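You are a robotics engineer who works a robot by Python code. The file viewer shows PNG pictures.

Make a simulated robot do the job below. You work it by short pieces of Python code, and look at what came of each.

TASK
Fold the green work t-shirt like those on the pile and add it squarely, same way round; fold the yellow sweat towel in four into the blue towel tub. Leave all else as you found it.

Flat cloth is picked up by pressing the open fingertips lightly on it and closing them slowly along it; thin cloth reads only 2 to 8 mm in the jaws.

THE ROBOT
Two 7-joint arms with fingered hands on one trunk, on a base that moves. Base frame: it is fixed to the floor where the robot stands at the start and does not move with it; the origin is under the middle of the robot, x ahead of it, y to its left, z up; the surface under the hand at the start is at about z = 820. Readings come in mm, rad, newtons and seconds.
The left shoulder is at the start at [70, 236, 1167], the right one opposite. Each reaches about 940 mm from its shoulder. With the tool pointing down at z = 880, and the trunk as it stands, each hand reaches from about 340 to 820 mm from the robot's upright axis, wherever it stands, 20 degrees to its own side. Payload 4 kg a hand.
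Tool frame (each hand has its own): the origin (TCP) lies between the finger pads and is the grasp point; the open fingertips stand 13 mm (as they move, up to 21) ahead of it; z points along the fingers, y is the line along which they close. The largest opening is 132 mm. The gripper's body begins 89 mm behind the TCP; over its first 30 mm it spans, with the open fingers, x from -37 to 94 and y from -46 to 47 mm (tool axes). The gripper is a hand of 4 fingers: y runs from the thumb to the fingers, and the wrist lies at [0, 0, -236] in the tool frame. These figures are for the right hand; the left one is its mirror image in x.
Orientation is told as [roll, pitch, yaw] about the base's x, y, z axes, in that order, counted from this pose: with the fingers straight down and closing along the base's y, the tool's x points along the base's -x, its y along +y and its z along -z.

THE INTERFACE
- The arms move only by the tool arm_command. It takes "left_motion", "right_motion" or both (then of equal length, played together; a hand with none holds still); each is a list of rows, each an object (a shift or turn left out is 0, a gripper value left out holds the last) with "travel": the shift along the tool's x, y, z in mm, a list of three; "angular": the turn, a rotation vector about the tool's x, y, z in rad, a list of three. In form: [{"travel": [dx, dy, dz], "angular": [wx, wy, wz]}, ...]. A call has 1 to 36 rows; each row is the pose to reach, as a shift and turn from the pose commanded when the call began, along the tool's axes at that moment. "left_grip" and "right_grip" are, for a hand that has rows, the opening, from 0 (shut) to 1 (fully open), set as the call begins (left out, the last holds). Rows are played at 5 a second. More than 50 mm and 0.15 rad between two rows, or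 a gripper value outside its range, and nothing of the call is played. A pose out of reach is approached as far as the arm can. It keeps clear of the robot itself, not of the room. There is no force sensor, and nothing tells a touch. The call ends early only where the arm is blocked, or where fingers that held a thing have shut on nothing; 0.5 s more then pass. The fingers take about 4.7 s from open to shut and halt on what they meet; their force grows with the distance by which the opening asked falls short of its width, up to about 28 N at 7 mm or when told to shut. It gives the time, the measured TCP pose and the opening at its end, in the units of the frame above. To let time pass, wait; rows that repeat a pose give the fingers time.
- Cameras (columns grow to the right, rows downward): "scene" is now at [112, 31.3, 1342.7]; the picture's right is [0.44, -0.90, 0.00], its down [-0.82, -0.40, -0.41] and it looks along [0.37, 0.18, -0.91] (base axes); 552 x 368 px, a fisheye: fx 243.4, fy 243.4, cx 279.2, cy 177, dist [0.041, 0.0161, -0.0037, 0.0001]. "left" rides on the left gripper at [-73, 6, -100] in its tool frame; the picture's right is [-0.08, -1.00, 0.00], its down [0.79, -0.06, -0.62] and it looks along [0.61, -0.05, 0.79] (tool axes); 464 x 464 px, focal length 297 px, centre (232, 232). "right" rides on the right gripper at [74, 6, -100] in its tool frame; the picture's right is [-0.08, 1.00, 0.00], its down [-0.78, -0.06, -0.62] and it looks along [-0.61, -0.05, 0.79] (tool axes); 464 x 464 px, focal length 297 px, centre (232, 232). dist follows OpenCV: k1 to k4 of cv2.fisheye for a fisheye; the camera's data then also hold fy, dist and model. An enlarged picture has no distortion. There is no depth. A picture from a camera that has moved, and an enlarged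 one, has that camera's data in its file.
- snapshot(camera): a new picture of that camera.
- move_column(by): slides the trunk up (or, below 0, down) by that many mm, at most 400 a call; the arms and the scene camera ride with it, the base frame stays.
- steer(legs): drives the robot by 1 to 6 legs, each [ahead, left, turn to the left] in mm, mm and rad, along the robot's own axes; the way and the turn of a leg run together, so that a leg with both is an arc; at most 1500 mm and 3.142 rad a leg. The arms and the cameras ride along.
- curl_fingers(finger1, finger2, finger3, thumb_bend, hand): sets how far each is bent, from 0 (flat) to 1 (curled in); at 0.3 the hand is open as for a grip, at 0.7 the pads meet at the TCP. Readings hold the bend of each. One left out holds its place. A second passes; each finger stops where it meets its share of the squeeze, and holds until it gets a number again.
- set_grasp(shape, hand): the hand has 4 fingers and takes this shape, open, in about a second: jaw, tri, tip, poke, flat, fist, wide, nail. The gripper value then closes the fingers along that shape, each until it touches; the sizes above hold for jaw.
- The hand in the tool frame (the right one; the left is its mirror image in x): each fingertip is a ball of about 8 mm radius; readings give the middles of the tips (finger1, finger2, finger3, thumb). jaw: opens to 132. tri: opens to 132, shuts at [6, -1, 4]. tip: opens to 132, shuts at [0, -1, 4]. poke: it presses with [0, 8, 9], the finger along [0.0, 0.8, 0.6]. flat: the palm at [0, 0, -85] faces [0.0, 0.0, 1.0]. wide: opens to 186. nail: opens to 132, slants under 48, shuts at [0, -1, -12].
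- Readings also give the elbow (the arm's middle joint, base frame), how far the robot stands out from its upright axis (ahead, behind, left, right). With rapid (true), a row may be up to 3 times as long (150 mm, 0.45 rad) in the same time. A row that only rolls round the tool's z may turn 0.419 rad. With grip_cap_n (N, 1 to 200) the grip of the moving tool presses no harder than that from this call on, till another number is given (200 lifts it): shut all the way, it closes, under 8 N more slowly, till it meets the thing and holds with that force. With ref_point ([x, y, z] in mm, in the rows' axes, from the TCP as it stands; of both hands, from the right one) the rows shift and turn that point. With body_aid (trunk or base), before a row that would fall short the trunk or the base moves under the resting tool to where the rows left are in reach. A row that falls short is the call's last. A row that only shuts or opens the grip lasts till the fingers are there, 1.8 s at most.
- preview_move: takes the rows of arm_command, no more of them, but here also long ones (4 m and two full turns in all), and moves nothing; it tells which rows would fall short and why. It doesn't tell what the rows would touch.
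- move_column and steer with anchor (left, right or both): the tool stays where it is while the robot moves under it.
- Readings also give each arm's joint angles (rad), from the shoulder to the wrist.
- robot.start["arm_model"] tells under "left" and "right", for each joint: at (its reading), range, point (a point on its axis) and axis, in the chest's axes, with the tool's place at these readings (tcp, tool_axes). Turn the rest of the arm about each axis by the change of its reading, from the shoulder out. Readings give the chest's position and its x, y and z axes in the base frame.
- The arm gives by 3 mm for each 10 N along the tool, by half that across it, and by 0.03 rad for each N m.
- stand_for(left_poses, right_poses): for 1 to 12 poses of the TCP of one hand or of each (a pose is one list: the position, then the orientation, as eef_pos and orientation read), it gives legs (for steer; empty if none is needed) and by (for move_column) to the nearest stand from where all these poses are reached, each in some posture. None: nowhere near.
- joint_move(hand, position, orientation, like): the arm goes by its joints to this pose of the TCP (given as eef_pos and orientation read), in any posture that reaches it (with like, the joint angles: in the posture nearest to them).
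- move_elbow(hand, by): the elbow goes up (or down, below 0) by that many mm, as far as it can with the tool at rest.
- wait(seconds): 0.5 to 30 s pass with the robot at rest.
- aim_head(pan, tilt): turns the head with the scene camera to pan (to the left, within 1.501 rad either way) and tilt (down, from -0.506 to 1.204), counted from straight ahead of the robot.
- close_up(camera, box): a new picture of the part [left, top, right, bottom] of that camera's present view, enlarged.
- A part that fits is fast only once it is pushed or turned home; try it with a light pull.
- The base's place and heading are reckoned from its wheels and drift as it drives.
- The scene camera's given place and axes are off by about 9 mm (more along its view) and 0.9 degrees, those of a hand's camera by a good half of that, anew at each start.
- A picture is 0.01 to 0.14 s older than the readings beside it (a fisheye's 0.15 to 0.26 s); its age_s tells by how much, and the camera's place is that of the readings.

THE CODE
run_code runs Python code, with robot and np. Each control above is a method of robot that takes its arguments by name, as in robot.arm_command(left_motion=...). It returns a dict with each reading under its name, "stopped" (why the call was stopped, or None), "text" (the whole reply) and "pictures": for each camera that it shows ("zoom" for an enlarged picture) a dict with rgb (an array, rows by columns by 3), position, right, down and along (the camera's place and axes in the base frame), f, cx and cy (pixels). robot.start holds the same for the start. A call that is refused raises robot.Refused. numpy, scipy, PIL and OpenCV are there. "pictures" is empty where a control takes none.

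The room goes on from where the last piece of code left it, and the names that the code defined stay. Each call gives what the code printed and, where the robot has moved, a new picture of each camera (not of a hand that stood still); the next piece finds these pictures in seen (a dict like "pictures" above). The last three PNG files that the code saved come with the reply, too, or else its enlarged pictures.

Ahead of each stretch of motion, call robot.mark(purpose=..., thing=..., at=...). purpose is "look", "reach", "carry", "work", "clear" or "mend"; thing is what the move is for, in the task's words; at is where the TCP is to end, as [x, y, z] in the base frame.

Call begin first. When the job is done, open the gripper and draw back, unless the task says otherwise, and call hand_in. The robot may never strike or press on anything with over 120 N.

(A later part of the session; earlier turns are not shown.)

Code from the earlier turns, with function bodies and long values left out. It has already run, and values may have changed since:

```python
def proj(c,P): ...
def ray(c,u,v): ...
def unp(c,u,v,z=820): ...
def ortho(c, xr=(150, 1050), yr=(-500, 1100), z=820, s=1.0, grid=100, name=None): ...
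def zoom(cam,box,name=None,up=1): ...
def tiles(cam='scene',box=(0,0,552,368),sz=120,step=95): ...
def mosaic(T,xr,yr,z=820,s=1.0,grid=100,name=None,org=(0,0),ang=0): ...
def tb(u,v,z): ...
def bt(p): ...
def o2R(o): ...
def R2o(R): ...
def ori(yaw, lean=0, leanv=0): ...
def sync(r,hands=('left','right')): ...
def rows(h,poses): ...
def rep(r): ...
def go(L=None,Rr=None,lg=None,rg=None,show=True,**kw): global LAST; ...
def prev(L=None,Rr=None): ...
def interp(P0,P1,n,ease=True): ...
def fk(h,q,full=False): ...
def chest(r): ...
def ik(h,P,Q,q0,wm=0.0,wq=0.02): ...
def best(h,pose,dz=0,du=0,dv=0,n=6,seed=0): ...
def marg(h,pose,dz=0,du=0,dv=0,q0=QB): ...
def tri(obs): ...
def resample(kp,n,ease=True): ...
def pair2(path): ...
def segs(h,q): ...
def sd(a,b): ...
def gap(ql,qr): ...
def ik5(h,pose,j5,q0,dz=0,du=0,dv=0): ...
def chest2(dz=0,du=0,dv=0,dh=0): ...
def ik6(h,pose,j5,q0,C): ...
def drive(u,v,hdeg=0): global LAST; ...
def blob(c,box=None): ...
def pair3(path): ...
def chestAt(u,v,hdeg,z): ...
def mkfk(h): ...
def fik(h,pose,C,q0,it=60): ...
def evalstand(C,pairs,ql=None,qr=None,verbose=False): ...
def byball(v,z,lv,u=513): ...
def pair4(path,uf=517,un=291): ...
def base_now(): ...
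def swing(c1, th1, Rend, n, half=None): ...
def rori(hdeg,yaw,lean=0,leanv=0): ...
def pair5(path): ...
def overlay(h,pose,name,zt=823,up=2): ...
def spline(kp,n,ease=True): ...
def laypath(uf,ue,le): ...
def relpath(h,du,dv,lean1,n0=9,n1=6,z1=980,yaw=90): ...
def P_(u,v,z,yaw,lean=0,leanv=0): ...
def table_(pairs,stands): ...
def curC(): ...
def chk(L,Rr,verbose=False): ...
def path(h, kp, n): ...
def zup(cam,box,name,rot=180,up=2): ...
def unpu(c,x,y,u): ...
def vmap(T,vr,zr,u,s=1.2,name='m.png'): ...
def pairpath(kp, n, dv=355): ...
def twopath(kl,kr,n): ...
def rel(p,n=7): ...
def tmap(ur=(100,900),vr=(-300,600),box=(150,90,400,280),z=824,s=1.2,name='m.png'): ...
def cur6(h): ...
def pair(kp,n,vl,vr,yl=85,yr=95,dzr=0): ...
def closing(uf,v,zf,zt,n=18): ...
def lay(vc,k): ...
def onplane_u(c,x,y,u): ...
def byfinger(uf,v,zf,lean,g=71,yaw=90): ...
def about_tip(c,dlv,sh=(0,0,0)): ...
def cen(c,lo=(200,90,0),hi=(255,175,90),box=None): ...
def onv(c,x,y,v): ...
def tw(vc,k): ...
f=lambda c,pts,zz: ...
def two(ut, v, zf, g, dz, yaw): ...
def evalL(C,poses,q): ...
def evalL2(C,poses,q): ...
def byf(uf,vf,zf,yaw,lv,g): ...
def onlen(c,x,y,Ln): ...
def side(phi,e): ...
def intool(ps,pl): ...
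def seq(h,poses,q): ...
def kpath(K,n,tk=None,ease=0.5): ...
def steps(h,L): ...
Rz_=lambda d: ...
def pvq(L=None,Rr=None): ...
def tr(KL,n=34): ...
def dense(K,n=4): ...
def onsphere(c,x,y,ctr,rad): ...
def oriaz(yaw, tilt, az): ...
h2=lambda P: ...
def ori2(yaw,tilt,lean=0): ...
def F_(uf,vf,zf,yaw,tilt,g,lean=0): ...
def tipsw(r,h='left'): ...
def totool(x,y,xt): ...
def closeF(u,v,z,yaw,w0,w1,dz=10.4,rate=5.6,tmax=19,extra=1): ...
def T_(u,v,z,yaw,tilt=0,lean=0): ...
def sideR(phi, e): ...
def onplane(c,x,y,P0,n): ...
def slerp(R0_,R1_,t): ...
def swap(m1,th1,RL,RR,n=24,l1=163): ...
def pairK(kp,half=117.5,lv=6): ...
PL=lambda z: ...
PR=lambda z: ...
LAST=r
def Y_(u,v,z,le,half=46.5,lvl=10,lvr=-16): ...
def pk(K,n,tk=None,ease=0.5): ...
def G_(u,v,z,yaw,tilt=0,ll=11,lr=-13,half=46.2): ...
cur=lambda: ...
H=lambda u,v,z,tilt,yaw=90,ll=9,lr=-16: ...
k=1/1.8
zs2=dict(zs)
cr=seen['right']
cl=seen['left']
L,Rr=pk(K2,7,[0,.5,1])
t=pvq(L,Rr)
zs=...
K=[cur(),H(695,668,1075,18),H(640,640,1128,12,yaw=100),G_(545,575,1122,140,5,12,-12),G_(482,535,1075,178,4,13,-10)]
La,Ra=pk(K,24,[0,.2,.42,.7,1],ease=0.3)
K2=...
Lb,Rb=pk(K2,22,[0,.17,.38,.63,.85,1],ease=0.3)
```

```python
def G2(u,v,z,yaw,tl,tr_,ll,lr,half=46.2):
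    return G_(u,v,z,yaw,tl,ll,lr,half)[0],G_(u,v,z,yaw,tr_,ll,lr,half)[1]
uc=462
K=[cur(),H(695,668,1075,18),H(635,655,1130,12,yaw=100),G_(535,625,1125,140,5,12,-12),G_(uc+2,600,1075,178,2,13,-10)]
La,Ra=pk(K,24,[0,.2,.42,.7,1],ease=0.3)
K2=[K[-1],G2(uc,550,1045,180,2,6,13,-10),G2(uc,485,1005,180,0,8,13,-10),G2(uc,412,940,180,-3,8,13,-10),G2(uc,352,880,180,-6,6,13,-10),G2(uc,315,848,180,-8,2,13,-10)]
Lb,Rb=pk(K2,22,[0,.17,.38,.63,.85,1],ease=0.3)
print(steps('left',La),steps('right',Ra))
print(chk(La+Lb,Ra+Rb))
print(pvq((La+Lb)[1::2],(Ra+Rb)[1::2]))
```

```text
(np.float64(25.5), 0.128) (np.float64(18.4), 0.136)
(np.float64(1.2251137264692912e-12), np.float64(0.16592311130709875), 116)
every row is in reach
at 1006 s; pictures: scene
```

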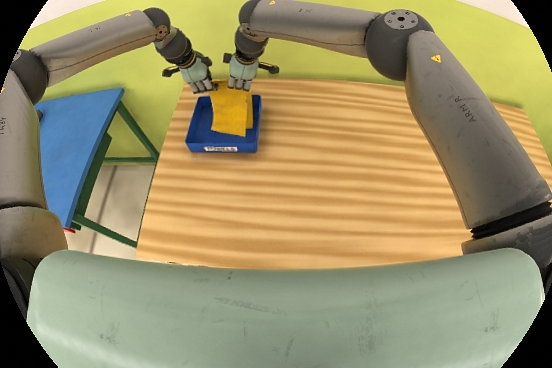

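```python
robot.mark(purpose='mend',thing='yellow sweat towel',at=La[-1][0].tolist())
r=go(La,Ra)
zs=zoom('scene',[180,90,300,210],'s0.png',1.6)
```

```text
t 1011.1 stopped None
left uvz [ 417.4  601.2 1075.3] err [-0.4 -0.4  0.3] rot [ 0.     0.003 -0.002] w 18.5 bend [0.66, 0.68, 0.66, 0.69]
   tips [[-23.6, 13.4, 5.4], [-0.4, 13.3, 5.1], [23.7, 15.4, 5.1], [0.8, -10.3, 2.8]] j [2.164, 0.466, -1.967, 2.33, -1.215, 0.093, 1.787]
right uvz [ 509.5  598.4 1075.2] err [-0.7  0.1  0.2] rot [ 0.003  0.    -0.002] w 18.4 bend [0.66, 0.67, 0.66, 0.69]
   tips [[22.7, 14.1, 4.5], [-0.4, 12.7, 4.6], [-23.3, 14.6, 4.4], [0.4, -9.8, 2.3]] j [2.053, -0.222, -2.142, 1.21, -1.04, 0.845, -1.62]
at 1011 s; pictures: scene, right, left, s0.png
```

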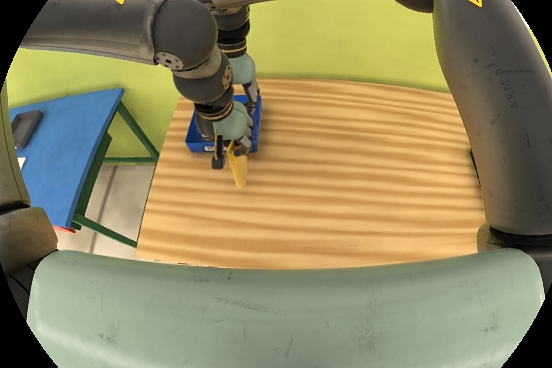

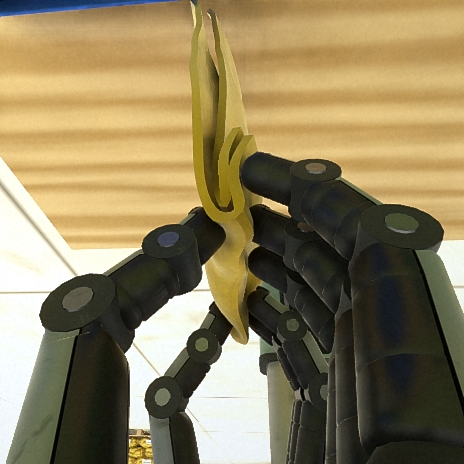

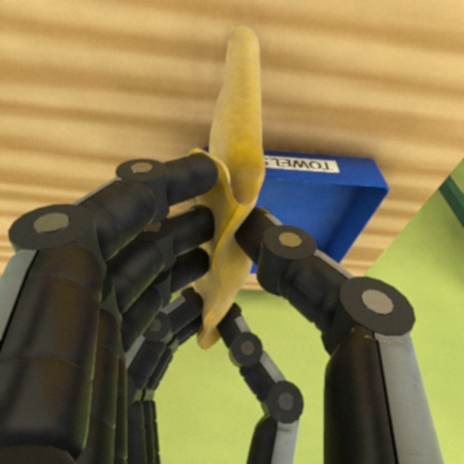

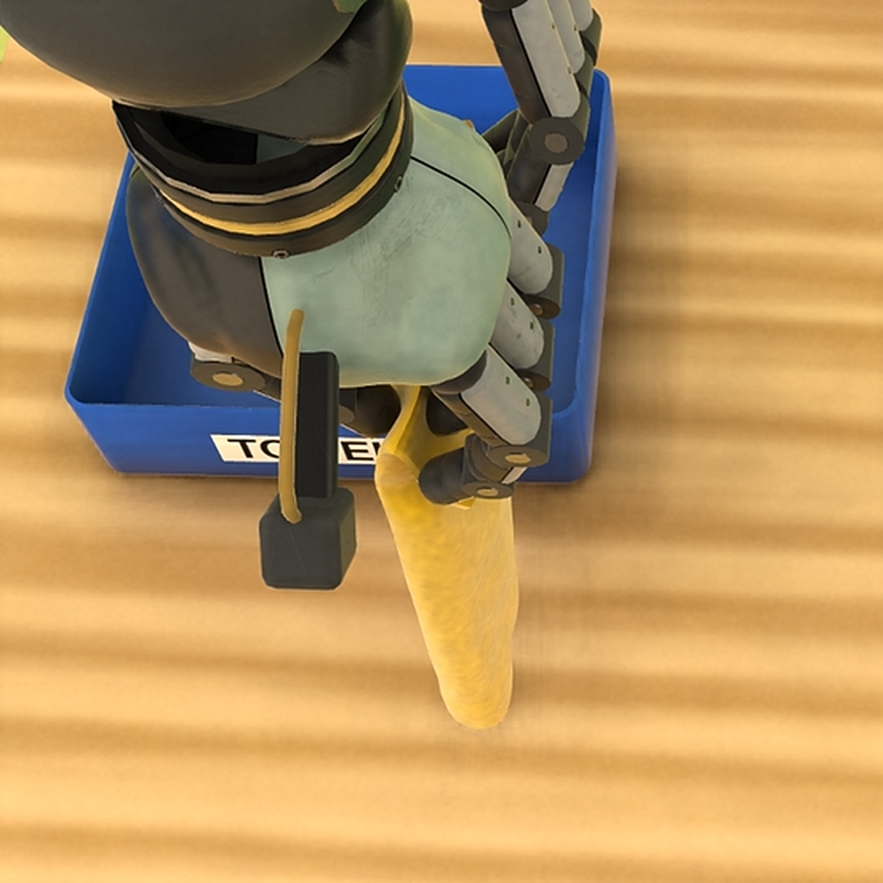

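```python
K2=[cur(),G2(uc,550,1045,180,0,2,13,-10),G2(uc,485,1005,180,-4,-2,13,-10),G2(uc,412,942,180,-12,-10,13,-10),G2(uc,345,893,180,-20,-18,12,-10),G2(uc,308,874,180,-25,-24,12,-10),G2(uc,313,847,180,-25,-24,11,-10)]
Lb,Rb=pk(K2,27,[0,.15,.33,.55,.74,.87,1],ease=0.3)
t=pvq(Lb,Rb);print(steps('left',Lb),steps('right',Rb),t,chk(Lb,Rb))
if 'every row' in t:
    robot.mark(purpose='mend',thing='yellow sweat towel',at=Lb[-1][0].tolist())
    r=go(Lb,Rb)
    zs=zoom('scene',[220,110,360,250],'s0.png',1.6)
```

```text
(np.float64(19.3), 0.032) (np.float64(19.3), 0.037) every row is in reach (np.float64(5.752536372776503e-13), np.float64(0.17871406962032443), 112)
t 1018.7 stopped None
left uvz [415.8 312.7 846.7] err [ 0.  -0.3 -0.3] rot [ 0.005 -0.     0.001] w 17.7 bend [0.66, 0.66, 0.66, 0.69]
   tips [[-23.6, 13.4, 5.4], [0.2, 13.4, 4.5], [23.7, 15.4, 5.1], [-0.3, -9.1, 2.9]] j [1.511, -0.049, -2.129, 1.677, -0.599, -0.346, 1.578]
right uvz [507.5 312.5 847.1] err [-0.7 -0.5  0.1] rot [ 0.007 -0.001 -0.002] w 17.7 bend [0.66, 0.67, 0.66, 0.69]
   tips [[22.7, 14.1, 4.5], [-0.4, 12.7, 4.6], [-23.3, 14.6, 4.4], [0.6, -9.4, 2.7]] j [1.646, -0.005, -2.428, 1.288, -1.213, 0.332, -1.944]
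at 1019 s; pictures: scene, right, left, s0.png
```

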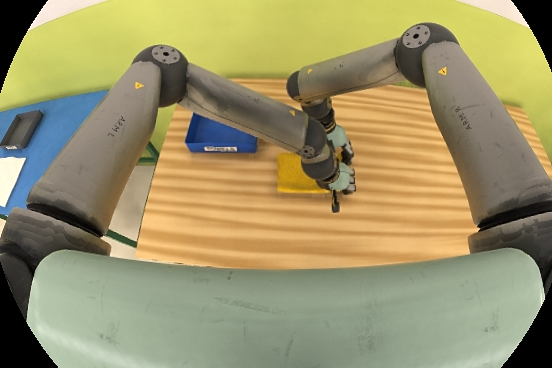

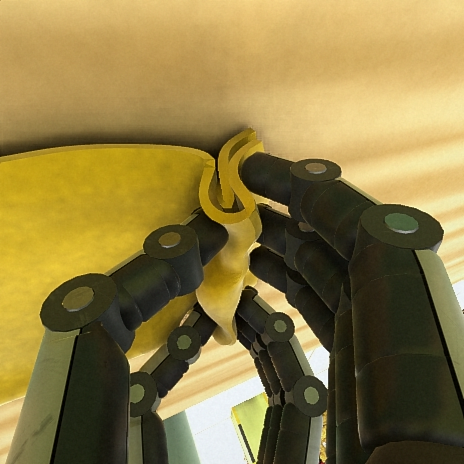

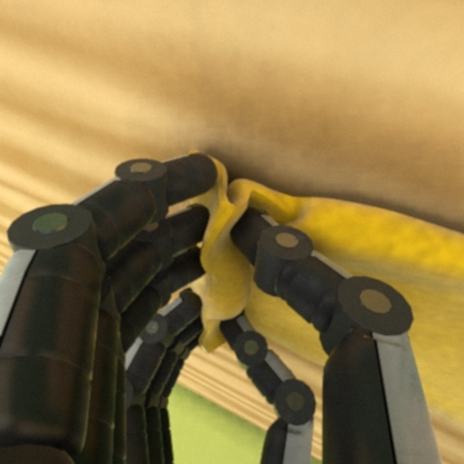

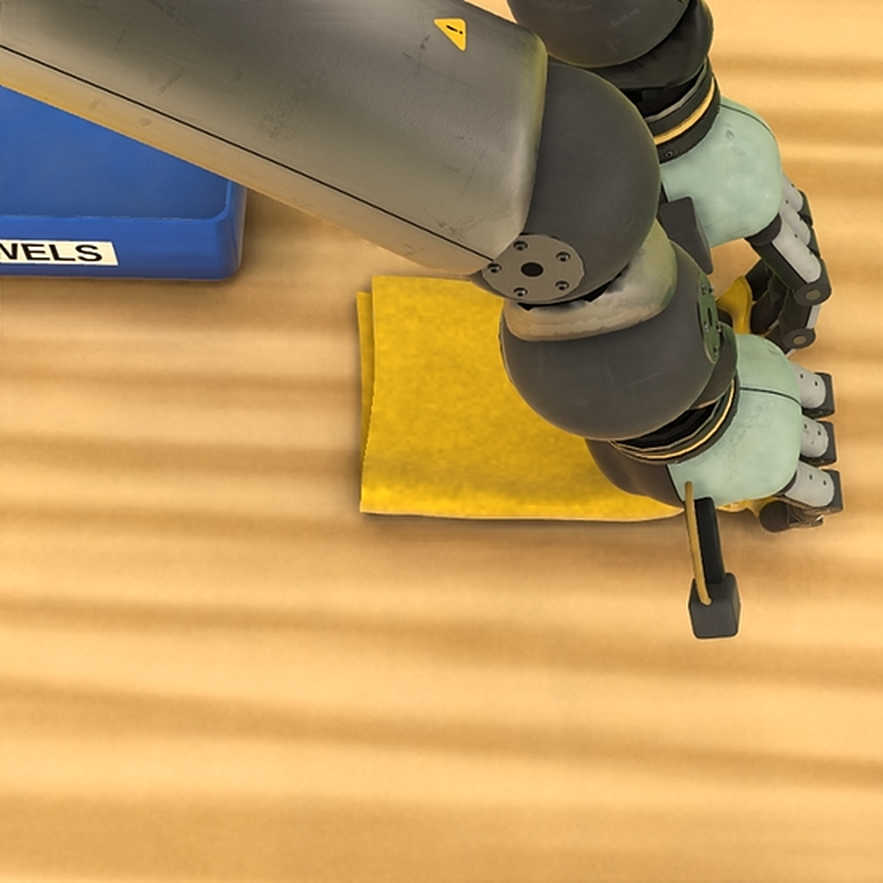

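```python
zs2=dict(zs);zs2['position']=np.array(zs['position'])+tb(9,9,0)
print(f(zs2,[(372/1.6,276/1.6),(357/1.6,292/1.6),(360/1.6,512/1.6)],826))
K=[cur(),G2(uc,335,915,180,-14,-12,12,-10),G2(uc+3,400,1020,176,-4,-2,13,-10),G_(500,500,1110,145,4,12,-12),H(600,630,1140,18,yaw=103),H(720,682,1140,30,ll=6,lr=-19),H(800,686,1128,38,ll=4,lr=-21),H(806,686,1085,39,ll=4,lr=-21)]
La,Ra=pk(K,36,[0,.1,.24,.42,.62,.78,.91,1],ease=0.25)
print(steps('left',La),steps('right',Ra),chk(La,Ra));print(pvq(La,Ra))
K2=[K[-1],H(765,686,1062,34,ll=5,lr=-20),H(710,686,1025,26,ll=7,lr=-18),H(655,686,968,16),H(618,686,915,6),H(592,686,900,2),H(580,686,915,2)]
Lb,Rb=pk(K2,24,[0,.14,.35,.6,.8,.92,1],ease=0.3)
print(chk(La+Lb,Ra+Rb));print(pvq((La+Lb)[1::2],(Ra+Rb)[1::2]))
```

```text
[[551.0, 496.0], [540.0, 504.0], [411.0, 503.0]]
(np.float64(33.8), 0.124) (np.float64(25.5), 0.139) (np.float64(1.2516301170798235e-11), np.float64(0.10218998233063659), 112)
every row is in reach
(np.float64(1.2516301170798235e-11), np.float64(0.10218998233063659), 112)
every row is in reach
at 1019 s; pictures: scene
```

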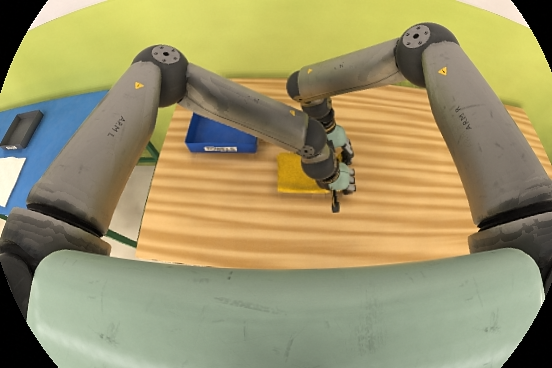

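```python
K=[cur(),G2(uc,335,915,180,-14,-12,12,-10),G2(uc+3,400,1020,176,-4,-2,13,-10),G_(500,500,1112,145,4,12,-12),H(600,630,1142,18,yaw=103),H(715,682,1142,29,ll=6,lr=-19),H(788,686,1130,36,ll=4,lr=-21),H(794,686,1078,37,ll=4,lr=-21)]
La,Ra=pk(K,36,[0,.1,.24,.42,.62,.77,.9,1],ease=0.25)
t=pvq(La,Ra);print(steps('left',La),steps('right',Ra),t)
if 'every row' in t and max(steps('left',La)[1],steps('right',Ra)[1])<0.15:
    robot.mark(purpose='carry',thing='yellow sweat towel',at=La[-1][0].tolist())
    r=go(La,Ra)
    zs=zoom('scene',[175,50,285,160],'s0.png',1.8)
```

```text
(np.float64(33.7), 0.123) (np.float64(25.6), 0.138) every row is in reach
t 1026.4 stopped None
left uvz [ 795.1  733.1 1077.8] err [ 1.1  0.9 -0.2] rot [ 0.004 -0.001 -0.005] w 18.5 bend [0.66, 0.68, 0.66, 0.69]
   tips [[-23.6, 13.4, 5.4], [0.5, 12.0, 4.0], [23.7, 15.4, 5.1], [0.1, -10.2, 3.2]] j [1.901, 0.552, -2.14, 1.297, -0.756, -0.051, -0.738]
right uvz [ 793.8  644.2 1078.2] err [-0.2  4.4  0.2] rot [ 0.006 -0.    -0.004] w 18.9 bend [0.66, 0.68, 0.66, 0.69]
   tips [[22.7, 14.1, 4.5], [-0.6, 12.0, 4.0], [-23.3, 14.6, 4.4], [0.0, -9.2, 2.5]] j [1.679, -0.234, -1.908, 0.651, -0.777, -0.01, -0.442]
at 1026 s; pictures: scene, right, left, s0.png
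```

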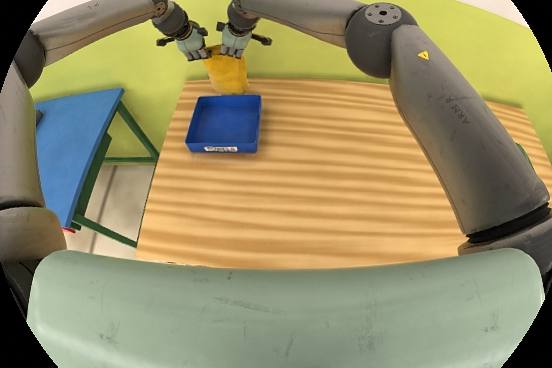

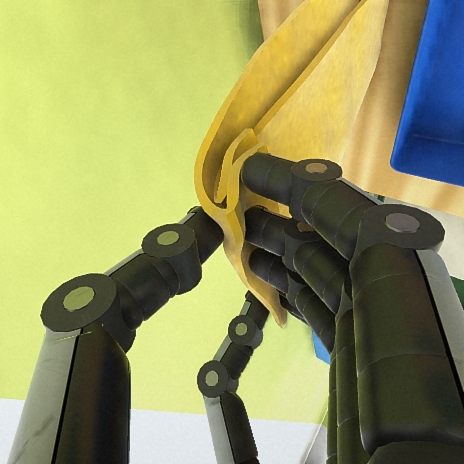

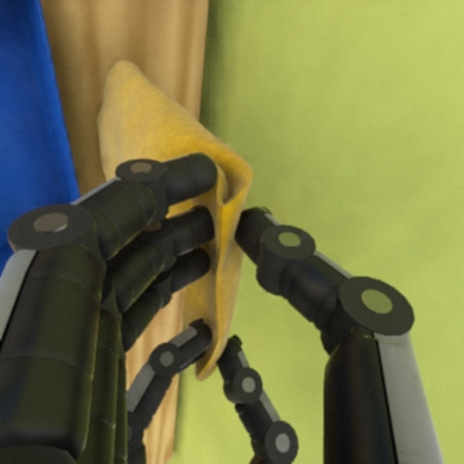

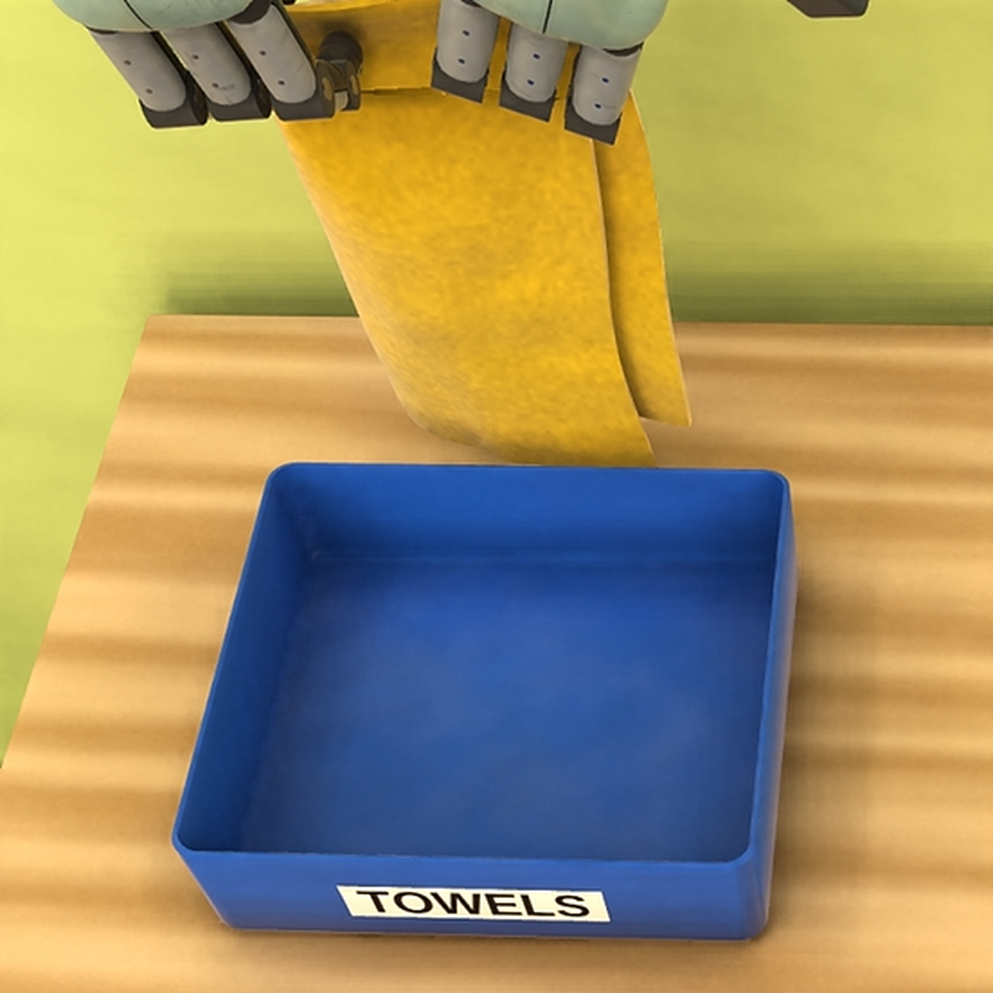

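```python
K2=[cur(),H(762,686,1056,31,ll=5,lr=-20),H(715,686,1017,22,ll=6,lr=-19),H(668,686,964,12,ll=7,lr=-18),H(636,686,914,4,ll=7,lr=-18),H(614,686,890,-2,ll=7,lr=-18),H(592,686,894,-4,ll=7,lr=-18)]
Lb,Rb=pk(K2,26,[0,.13,.34,.58,.78,.9,1],ease=0.3)
t=pvq(Lb,Rb);print(steps('left',Lb),steps('right',Rb),t,chk(Lb,Rb))
if 'every row' in t:
    robot.mark(purpose='carry',thing='yellow sweat towel',at=Lb[-1][0].tolist())
    r=go(Lb,Rb)
    zs=zoom('scene',[180,80,270,170],'s0.png',1.8)
```

```text
(np.float64(13.1), 0.037) (np.float64(13.1), 0.037) every row is in reach (np.float64(1.1958300129778692e-12), np.float64(0.08598688213135658), 113)
t 1032.8 stopped None
left uvz [593.1 733.5 894.3] err [1.1 1.3 0.3] rot [0.003 0.    0.   ] w 18.0 bend [0.66, 0.66, 0.65, 0.69]
   tips [[-23.1, 14.7, 6.6], [-0.3, 14.7, 5.3], [23.1, 16.2, 5.0], [-0.1, -8.5, 3.6]] j [1.676, 0.545, -2.157, 1.299, -1.037, 0.353, -0.771]
right uvz [592.8 642.5 893.8] err [ 0.8  2.7 -0.2] rot [ 0.003 -0.006 -0.004] w 18.0 bend [0.66, 0.67, 0.66, 0.69]
   tips [[22.7, 14.1, 4.5], [0.4, 13.0, 4.8], [-23.3, 14.6, 4.4], [-0.2, -9.2, 1.7]] j [1.48, -0.251, -1.986, 0.681, -0.99, 0.463, -0.508]
at 1033 s; pictures: scene, right, left, s0.png
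```

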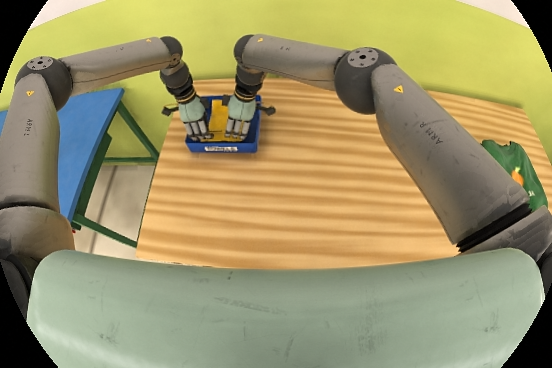

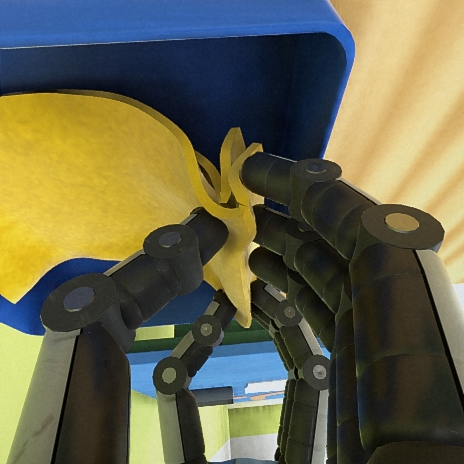

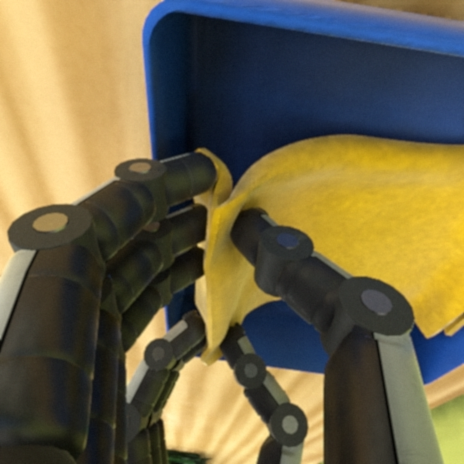

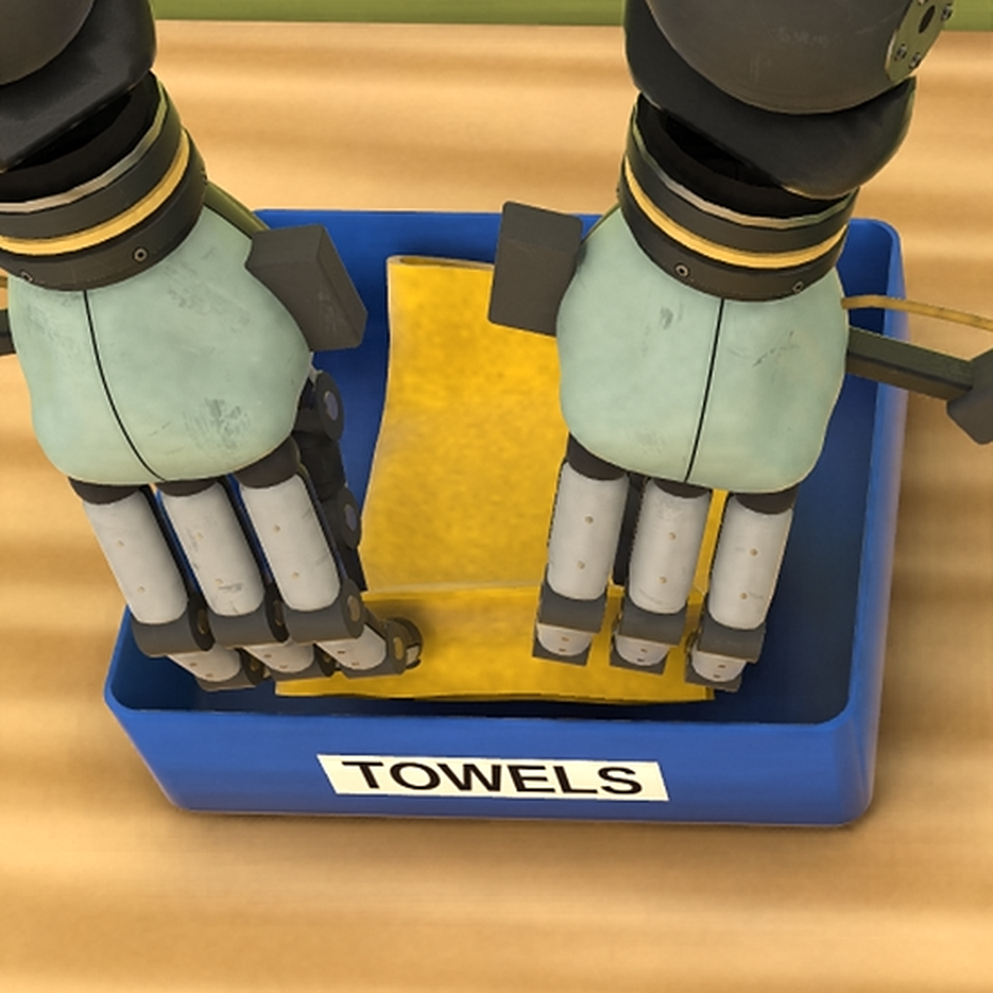

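```python
K2=[cur(),H(574,686,910,-3,ll=7,lr=-18),H(560,686,932,-2,ll=7,lr=-18)]
Lb,Rb=pk(K2,7,[0,.5,1])
t=pvq(Lb,Rb);print(steps('left',Lb),steps('right',Rb),t)
if 'every row' in t:
    robot.mark(purpose='carry',thing='yellow sweat towel',at=Lb[-1][0].tolist())
    r=go(Lb,Rb,show=False)
    zs=zoom('scene',[180,80,270,170],'s0.png',1.8)
```

```text
(np.float64(8.7), 0.006) (np.float64(8.7), 0.006) every row is in reach
at 1035 s; pictures: scene, right, left, s0.png
```

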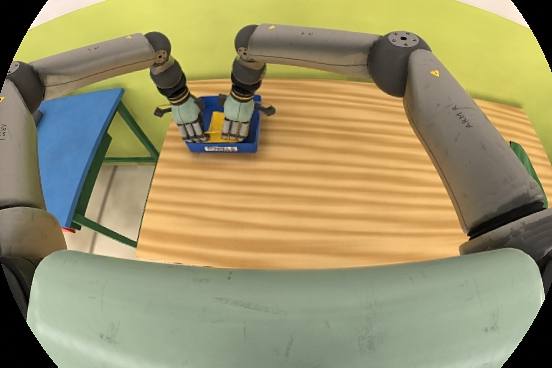

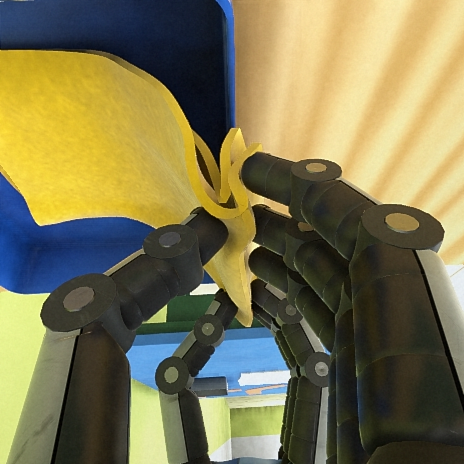

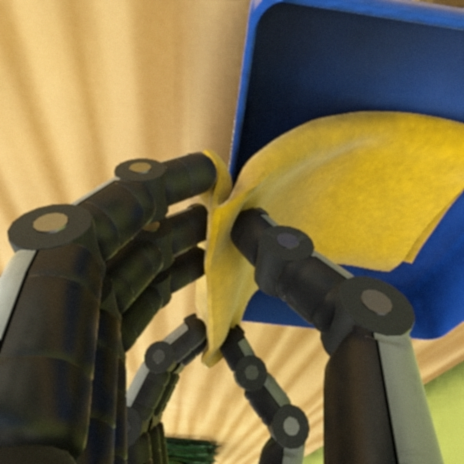

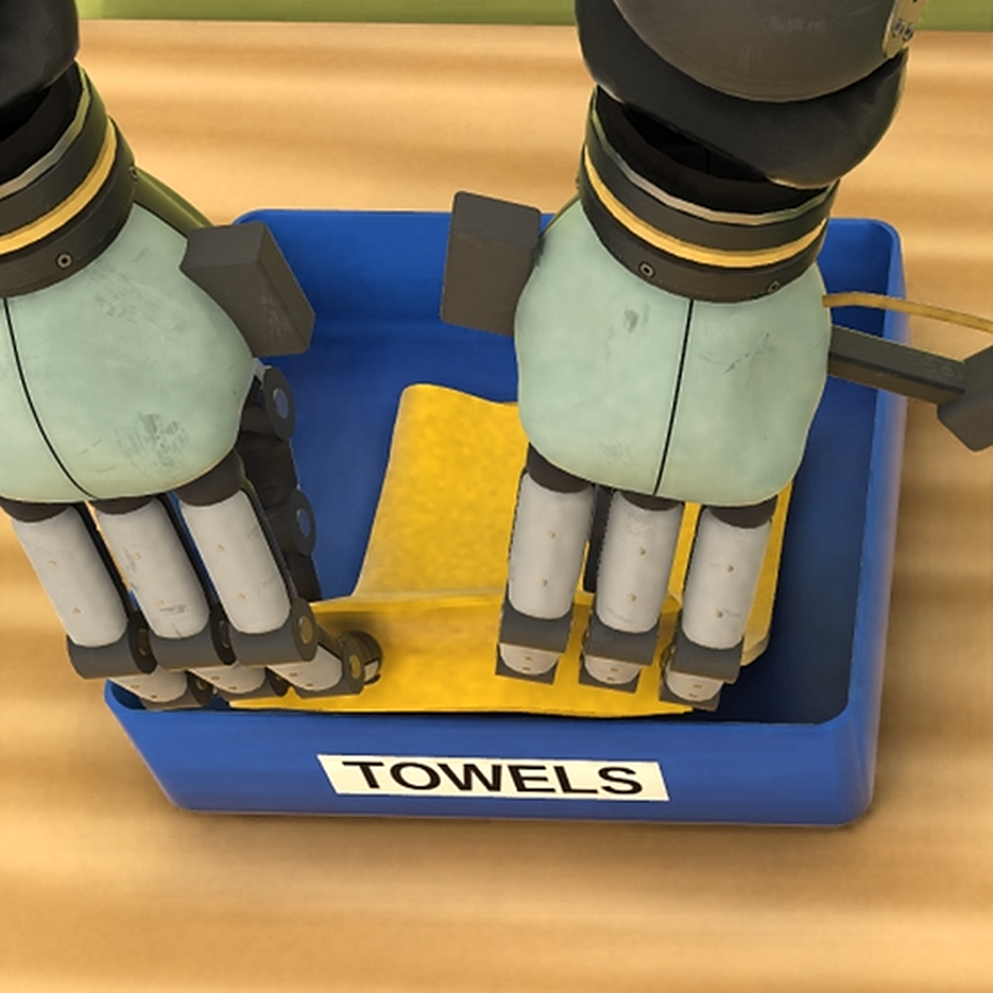

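```python
zs2=dict(zs);zs2['position']=np.array(zs['position'])+tb(12,12,0)
cr=seen['right'];cl=seen['left']
print('scene crease corner',f(zs2,[(403*k,388*k),(515*k,403*k)],834),'crease edge',f(zs2,[(385*k,480*k),(362*k,580*k)],832),'open edge',f(zs2,[(790*k,490*k),(772*k,630*k)],829))
print(tri([(zs2,405*k,388*k),(cr,37,224)]))
print('L cam corners',f(cl,[(390,271)],830),f(cl,[(412,263)],827),'hem',f(cl,[(463,192)],832),'crease edge',f(cl,[(463,118),(380,111)],832))
print('R cam open edge',f(cr,[(0,49),(50,50),(100,53)],829),'hem',f(cr,[(0,175)],831))
zl=zoom('left',[300,90,464,300],'l0.png',1.5);rep(LAST)
```

```text
scene crease corner [[733.0, 744.0], [725.0, 703.0]] crease edge [[692.0, 746.0], [648.0, 749.0]] open edge [[689.0, 604.0], [629.0, 607.0]]
(array([728.3, 740.3, 843.3]), [[0.4, -5.1], [3.7, -1.8]])
L cam corners [[727.0, 590.0]] [[746.0, 601.0]] hem [[738.0, 692.0]] crease edge [[703.0, 747.0], [650.0, 747.0]]
R cam open edge [[676.0, 610.0], [650.0, 613.0], [625.0, 616.0]] hem [[736.0, 694.0]]
t 1034.5 stopped None
left uvz [560.3 733.7 932.5] err [0.3 1.5 0.5] rot [ 0.007 -0.007 -0.003] w 18.0 bend [0.66, 0.67, 0.65, 0.69]
   tips [[-23.1, 14.7, 6.6], [-0.3, 14.7, 5.3], [23.1, 16.2, 5.0], [-0.1, -8.5, 3.6]] j [1.765, 0.677, -2.115, 1.557, -1.077, 0.248, -0.681]
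right uvz [560.2 641.7 932.5] err [0.2 1.9 0.5] rot [0.002 0.    0.001] w 18.0 bend [0.66, 0.67, 0.66, 0.69]
   tips [[22.7, 14.1, 4.5], [0.4, 13.0, 4.8], [-23.3, 14.6, 4.4], [-0.2, -9.2, 1.7]] j [1.546, -0.098, -1.845, 1.044, -1.037, 0.265, -0.374]
at 1035 s; pictures: l0.png
```

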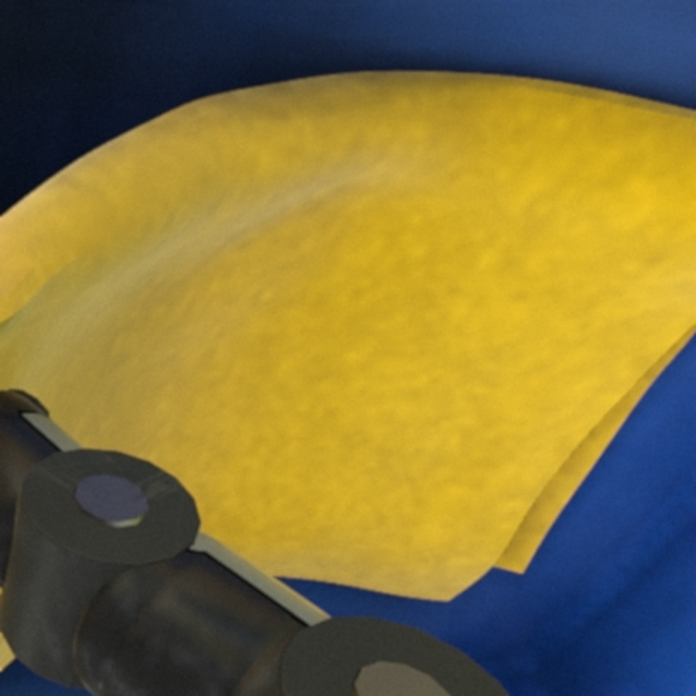

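```python
K2=[cur(),H(583,683,915,0,ll=7,lr=-18),H(612,679,897,4,ll=6,lr=-19),H(640,676,877,9,ll=6,lr=-19),H(660,674,863,12,ll=6,lr=-19)]
Lb,Rb=pk(K2,13,[0,.24,.52,.8,1])
t=pvq(Lb,Rb);print(steps('left',Lb),steps('right',Rb),t,chk(Lb,Rb))
if 'every row' in t:
    robot.mark(purpose='work',thing='yellow sweat towel',at=Lb[-1][0].tolist())
    r=go(Lb,Rb)
    zs=zoom('scene',[180,80,270,170],'s0.png',1.8)
```

```text
(np.float64(11.8), 0.03) (np.float64(11.8), 0.03) every row is in reach (np.float64(8.871319106791426e-13), np.float64(0.19014293114491063), 118)
t 1037.6 stopped None
left uvz [660.2 720.8 864.7] err [0.2 0.6 1.7] rot [ 0.002 -0.002  0.002] w 18.5 bend [0.66, 0.67, 0.66, 0.69]
   tips [[-23.0, 15.3, 4.7], [-0.2, 13.0, 5.2], [23.0, 15.1, 4.9], [-0.3, -10.5, 3.0]] j [1.585, 0.541, -2.115, 1.276, -0.833, 0.077, -0.749]
right uvz [659.9 630.7 864.2] err [-0.1  2.9  1.2] rot [ 0.005 -0.001 -0.002] w 18.5 bend [0.66, 0.68, 0.66, 0.69]
   tips [[22.7, 14.1, 4.5], [0.0, 12.2, 3.1], [-23.3, 14.6, 4.4], [-0.2, -10.0, 2.6]] j [1.408, -0.197, -1.977, 0.698, -0.799, 0.178, -0.51]
at 1038 s; pictures: scene, right, left, s0.png
```

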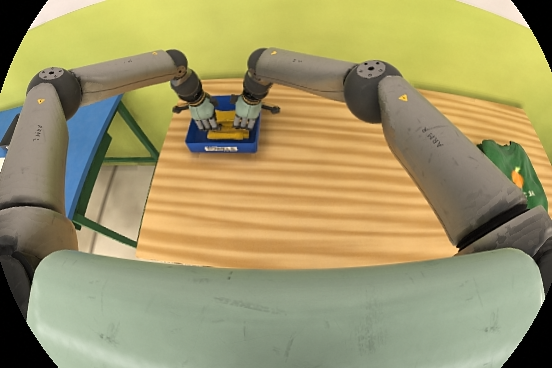

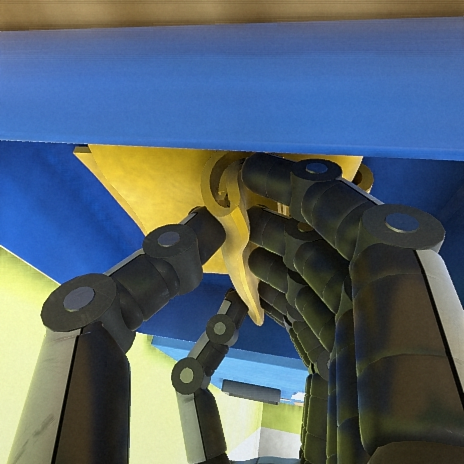

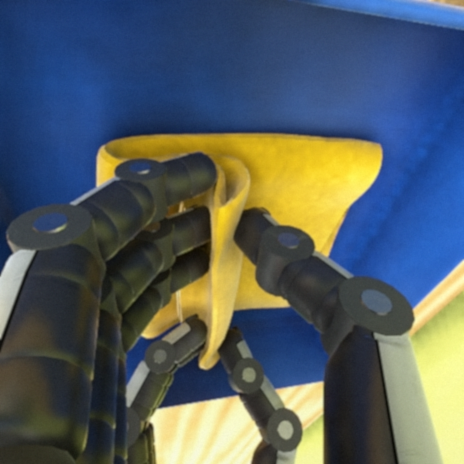

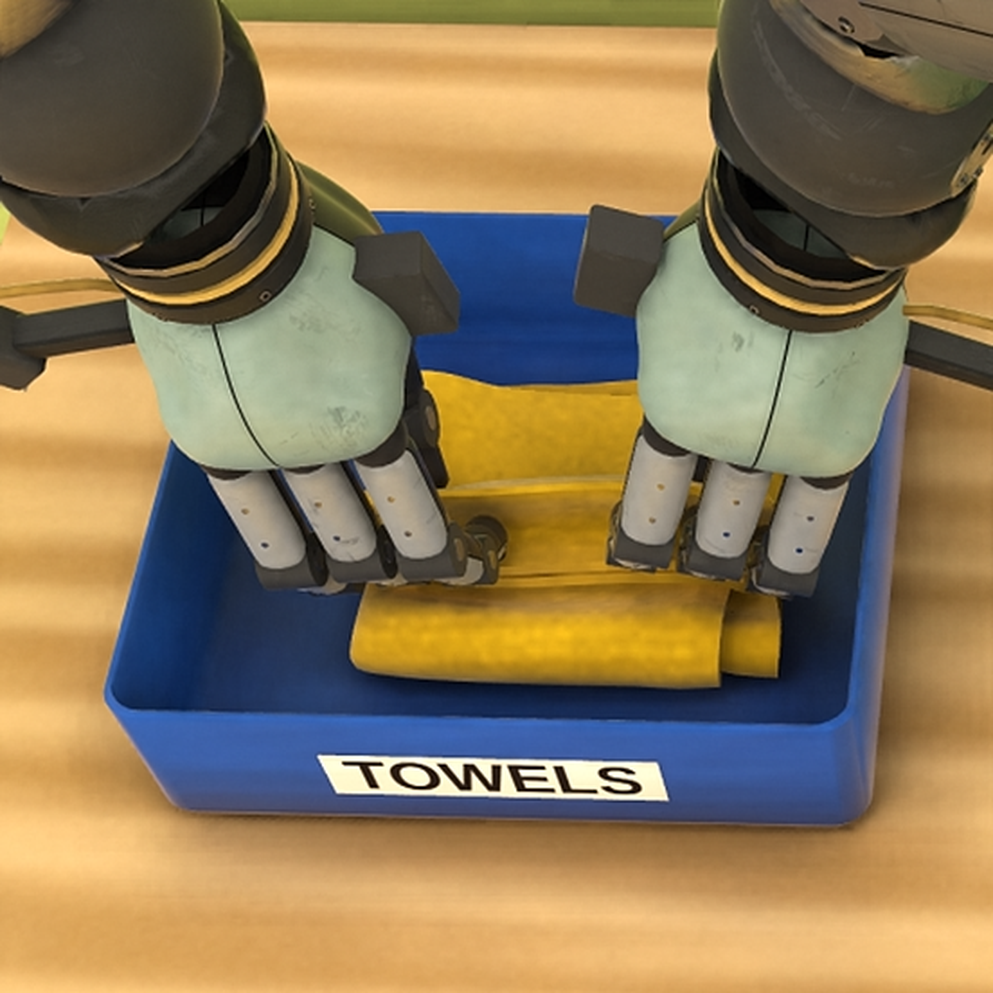

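```python
zs2=dict(zs);zs2['position']=np.array(zs['position'])+tb(12,12,0)
cr=seen['right'];cl=seen['left']
print('fold apex',f(zs2,[(360*k,672*k),(540*k,684*k),(719*k,687*k),(778*k,677*k)],830))
print('hem',f(zs2,[(430*k,372*k)],838),f(zs2,[(510*k,386*k),(630*k,381*k)],830))
print('L cam fold',f(cl,[(97,158)],838),f(cl,[(142,336)],834),'hem',f(cl,[(382,150)],834),f(cl,[(346,212)],830))
print('R cam corners',f(cr,[(73,152)],826),f(cr,[(92,152)],829),'fold',f(cr,[(373,178)],834))
zr=zoom('right',[40,110,400,330],'r0.png',2);zl=zoom('left',[70,90,410,380],'l0.png',2)
```

```text
fold apex [[611.0, 745.0], [606.0, 684.0], [604.0, 624.0], [608.0, 604.0]]
hem [[736.0, 734.0]] [[737.0, 707.0], [739.0, 664.0]]
L cam fold [[608.0, 736.0]] [[609.0, 577.0]] hem [[744.0, 736.0]] [[743.0, 691.0]]
R cam corners [[755.0, 628.0]] [[740.0, 625.0]] fold [[603.0, 633.0]]
at 1038 s; pictures: r0.png, l0.png
```

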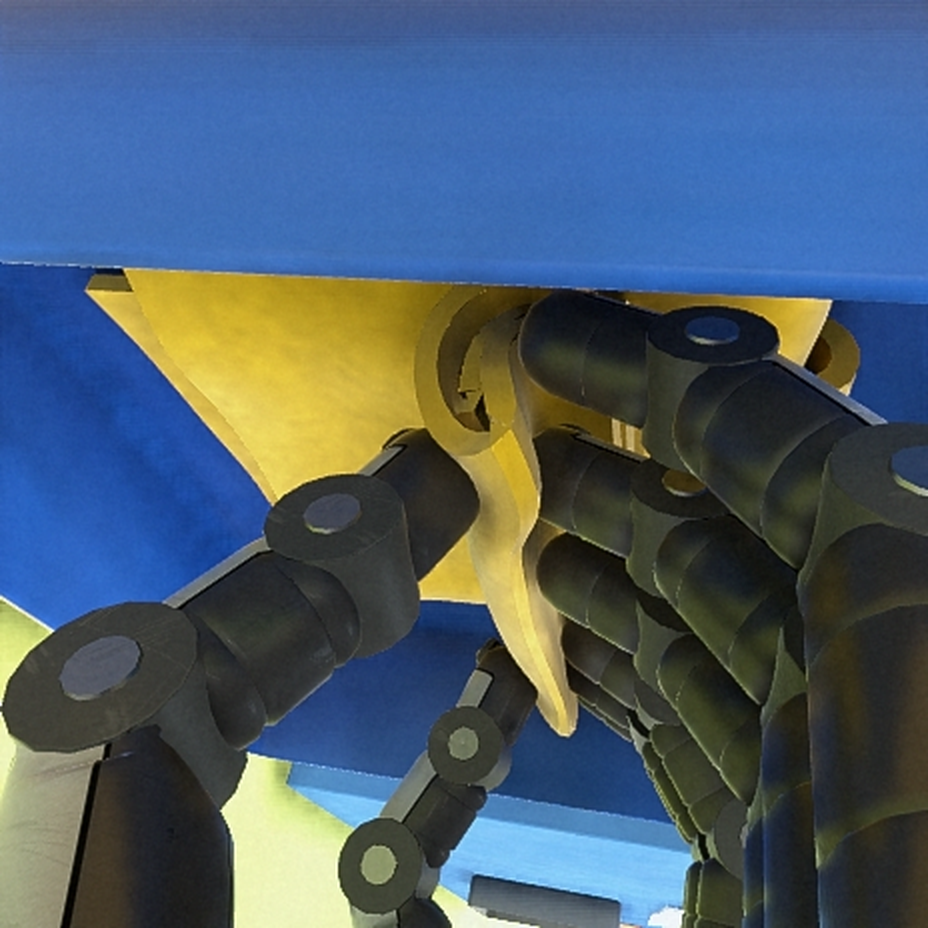

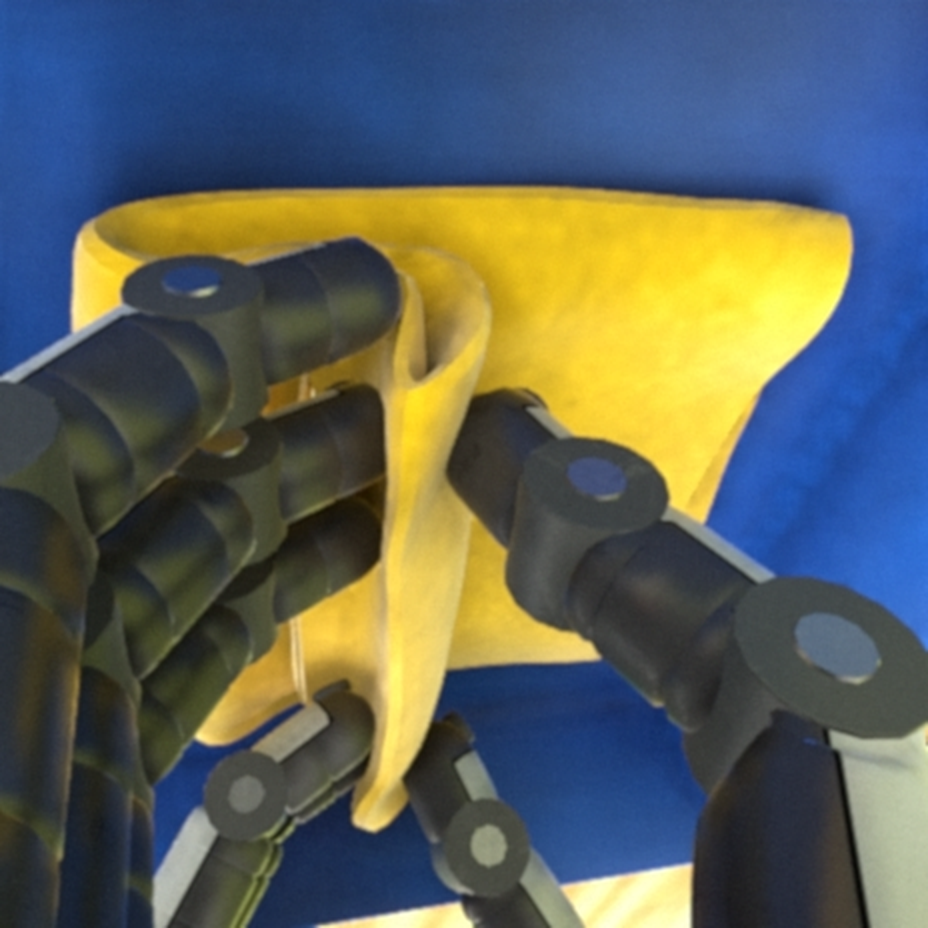

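```python
K2=[cur(),H(664,674,868,12,ll=6,lr=-19),H(670,674,880,14,ll=6,lr=-19)]
Lb,Rb=pk(K2,7,[0,.45,1],ease=0.2)
t=pvq(Lb,Rb);print(steps('left',Lb),steps('right',Rb),t)
if 'every row' in t:
    robot.mark(purpose='clear',thing='yellow sweat towel',at=Lb[-1][0].tolist())
    r=go(Lb,Rb,lg=0.45,rg=0.45)
    zs=zoom('scene',[180,80,270,170],'s0.png',1.8)
    zl=zoom('left',[70,90,410,380],'l0.png',2)
```

```text
(np.float64(3.8), 0.011) (np.float64(3.8), 0.011) every row is in reach
t 1039.9 stopped None
left uvz [670.  721.4 881.2] err [0.  1.2 1.2] rot [ 0.001  0.001 -0.002] w 59.7 bend [0.52, 0.52, 0.52, 0.52]
   tips [[-23.7, 37.5, 5.6], [0.0, 37.6, 5.3], [22.2, 37.7, 4.6], [0.1, -39.2, 3.5]] j [1.611, 0.557, -2.105, 1.297, -0.834, 0.059, -0.749]
right uvz [669.1 629.5 881.1] err [-0.9  1.7  1.1] rot [0.    0.    0.003] w 59.2 bend [0.52, 0.52, 0.52, 0.52]
   tips [[23.1, 37.6, 4.5], [-0.3, 38.4, 5.0], [-23.4, 37.0, 5.3], [-0.3, -39.1, 3.4]] j [1.442, -0.176, -1.962, 0.747, -0.805, 0.138, -0.496]
at 1040 s; pictures: scene, right, left, s0.png, l0.png
```

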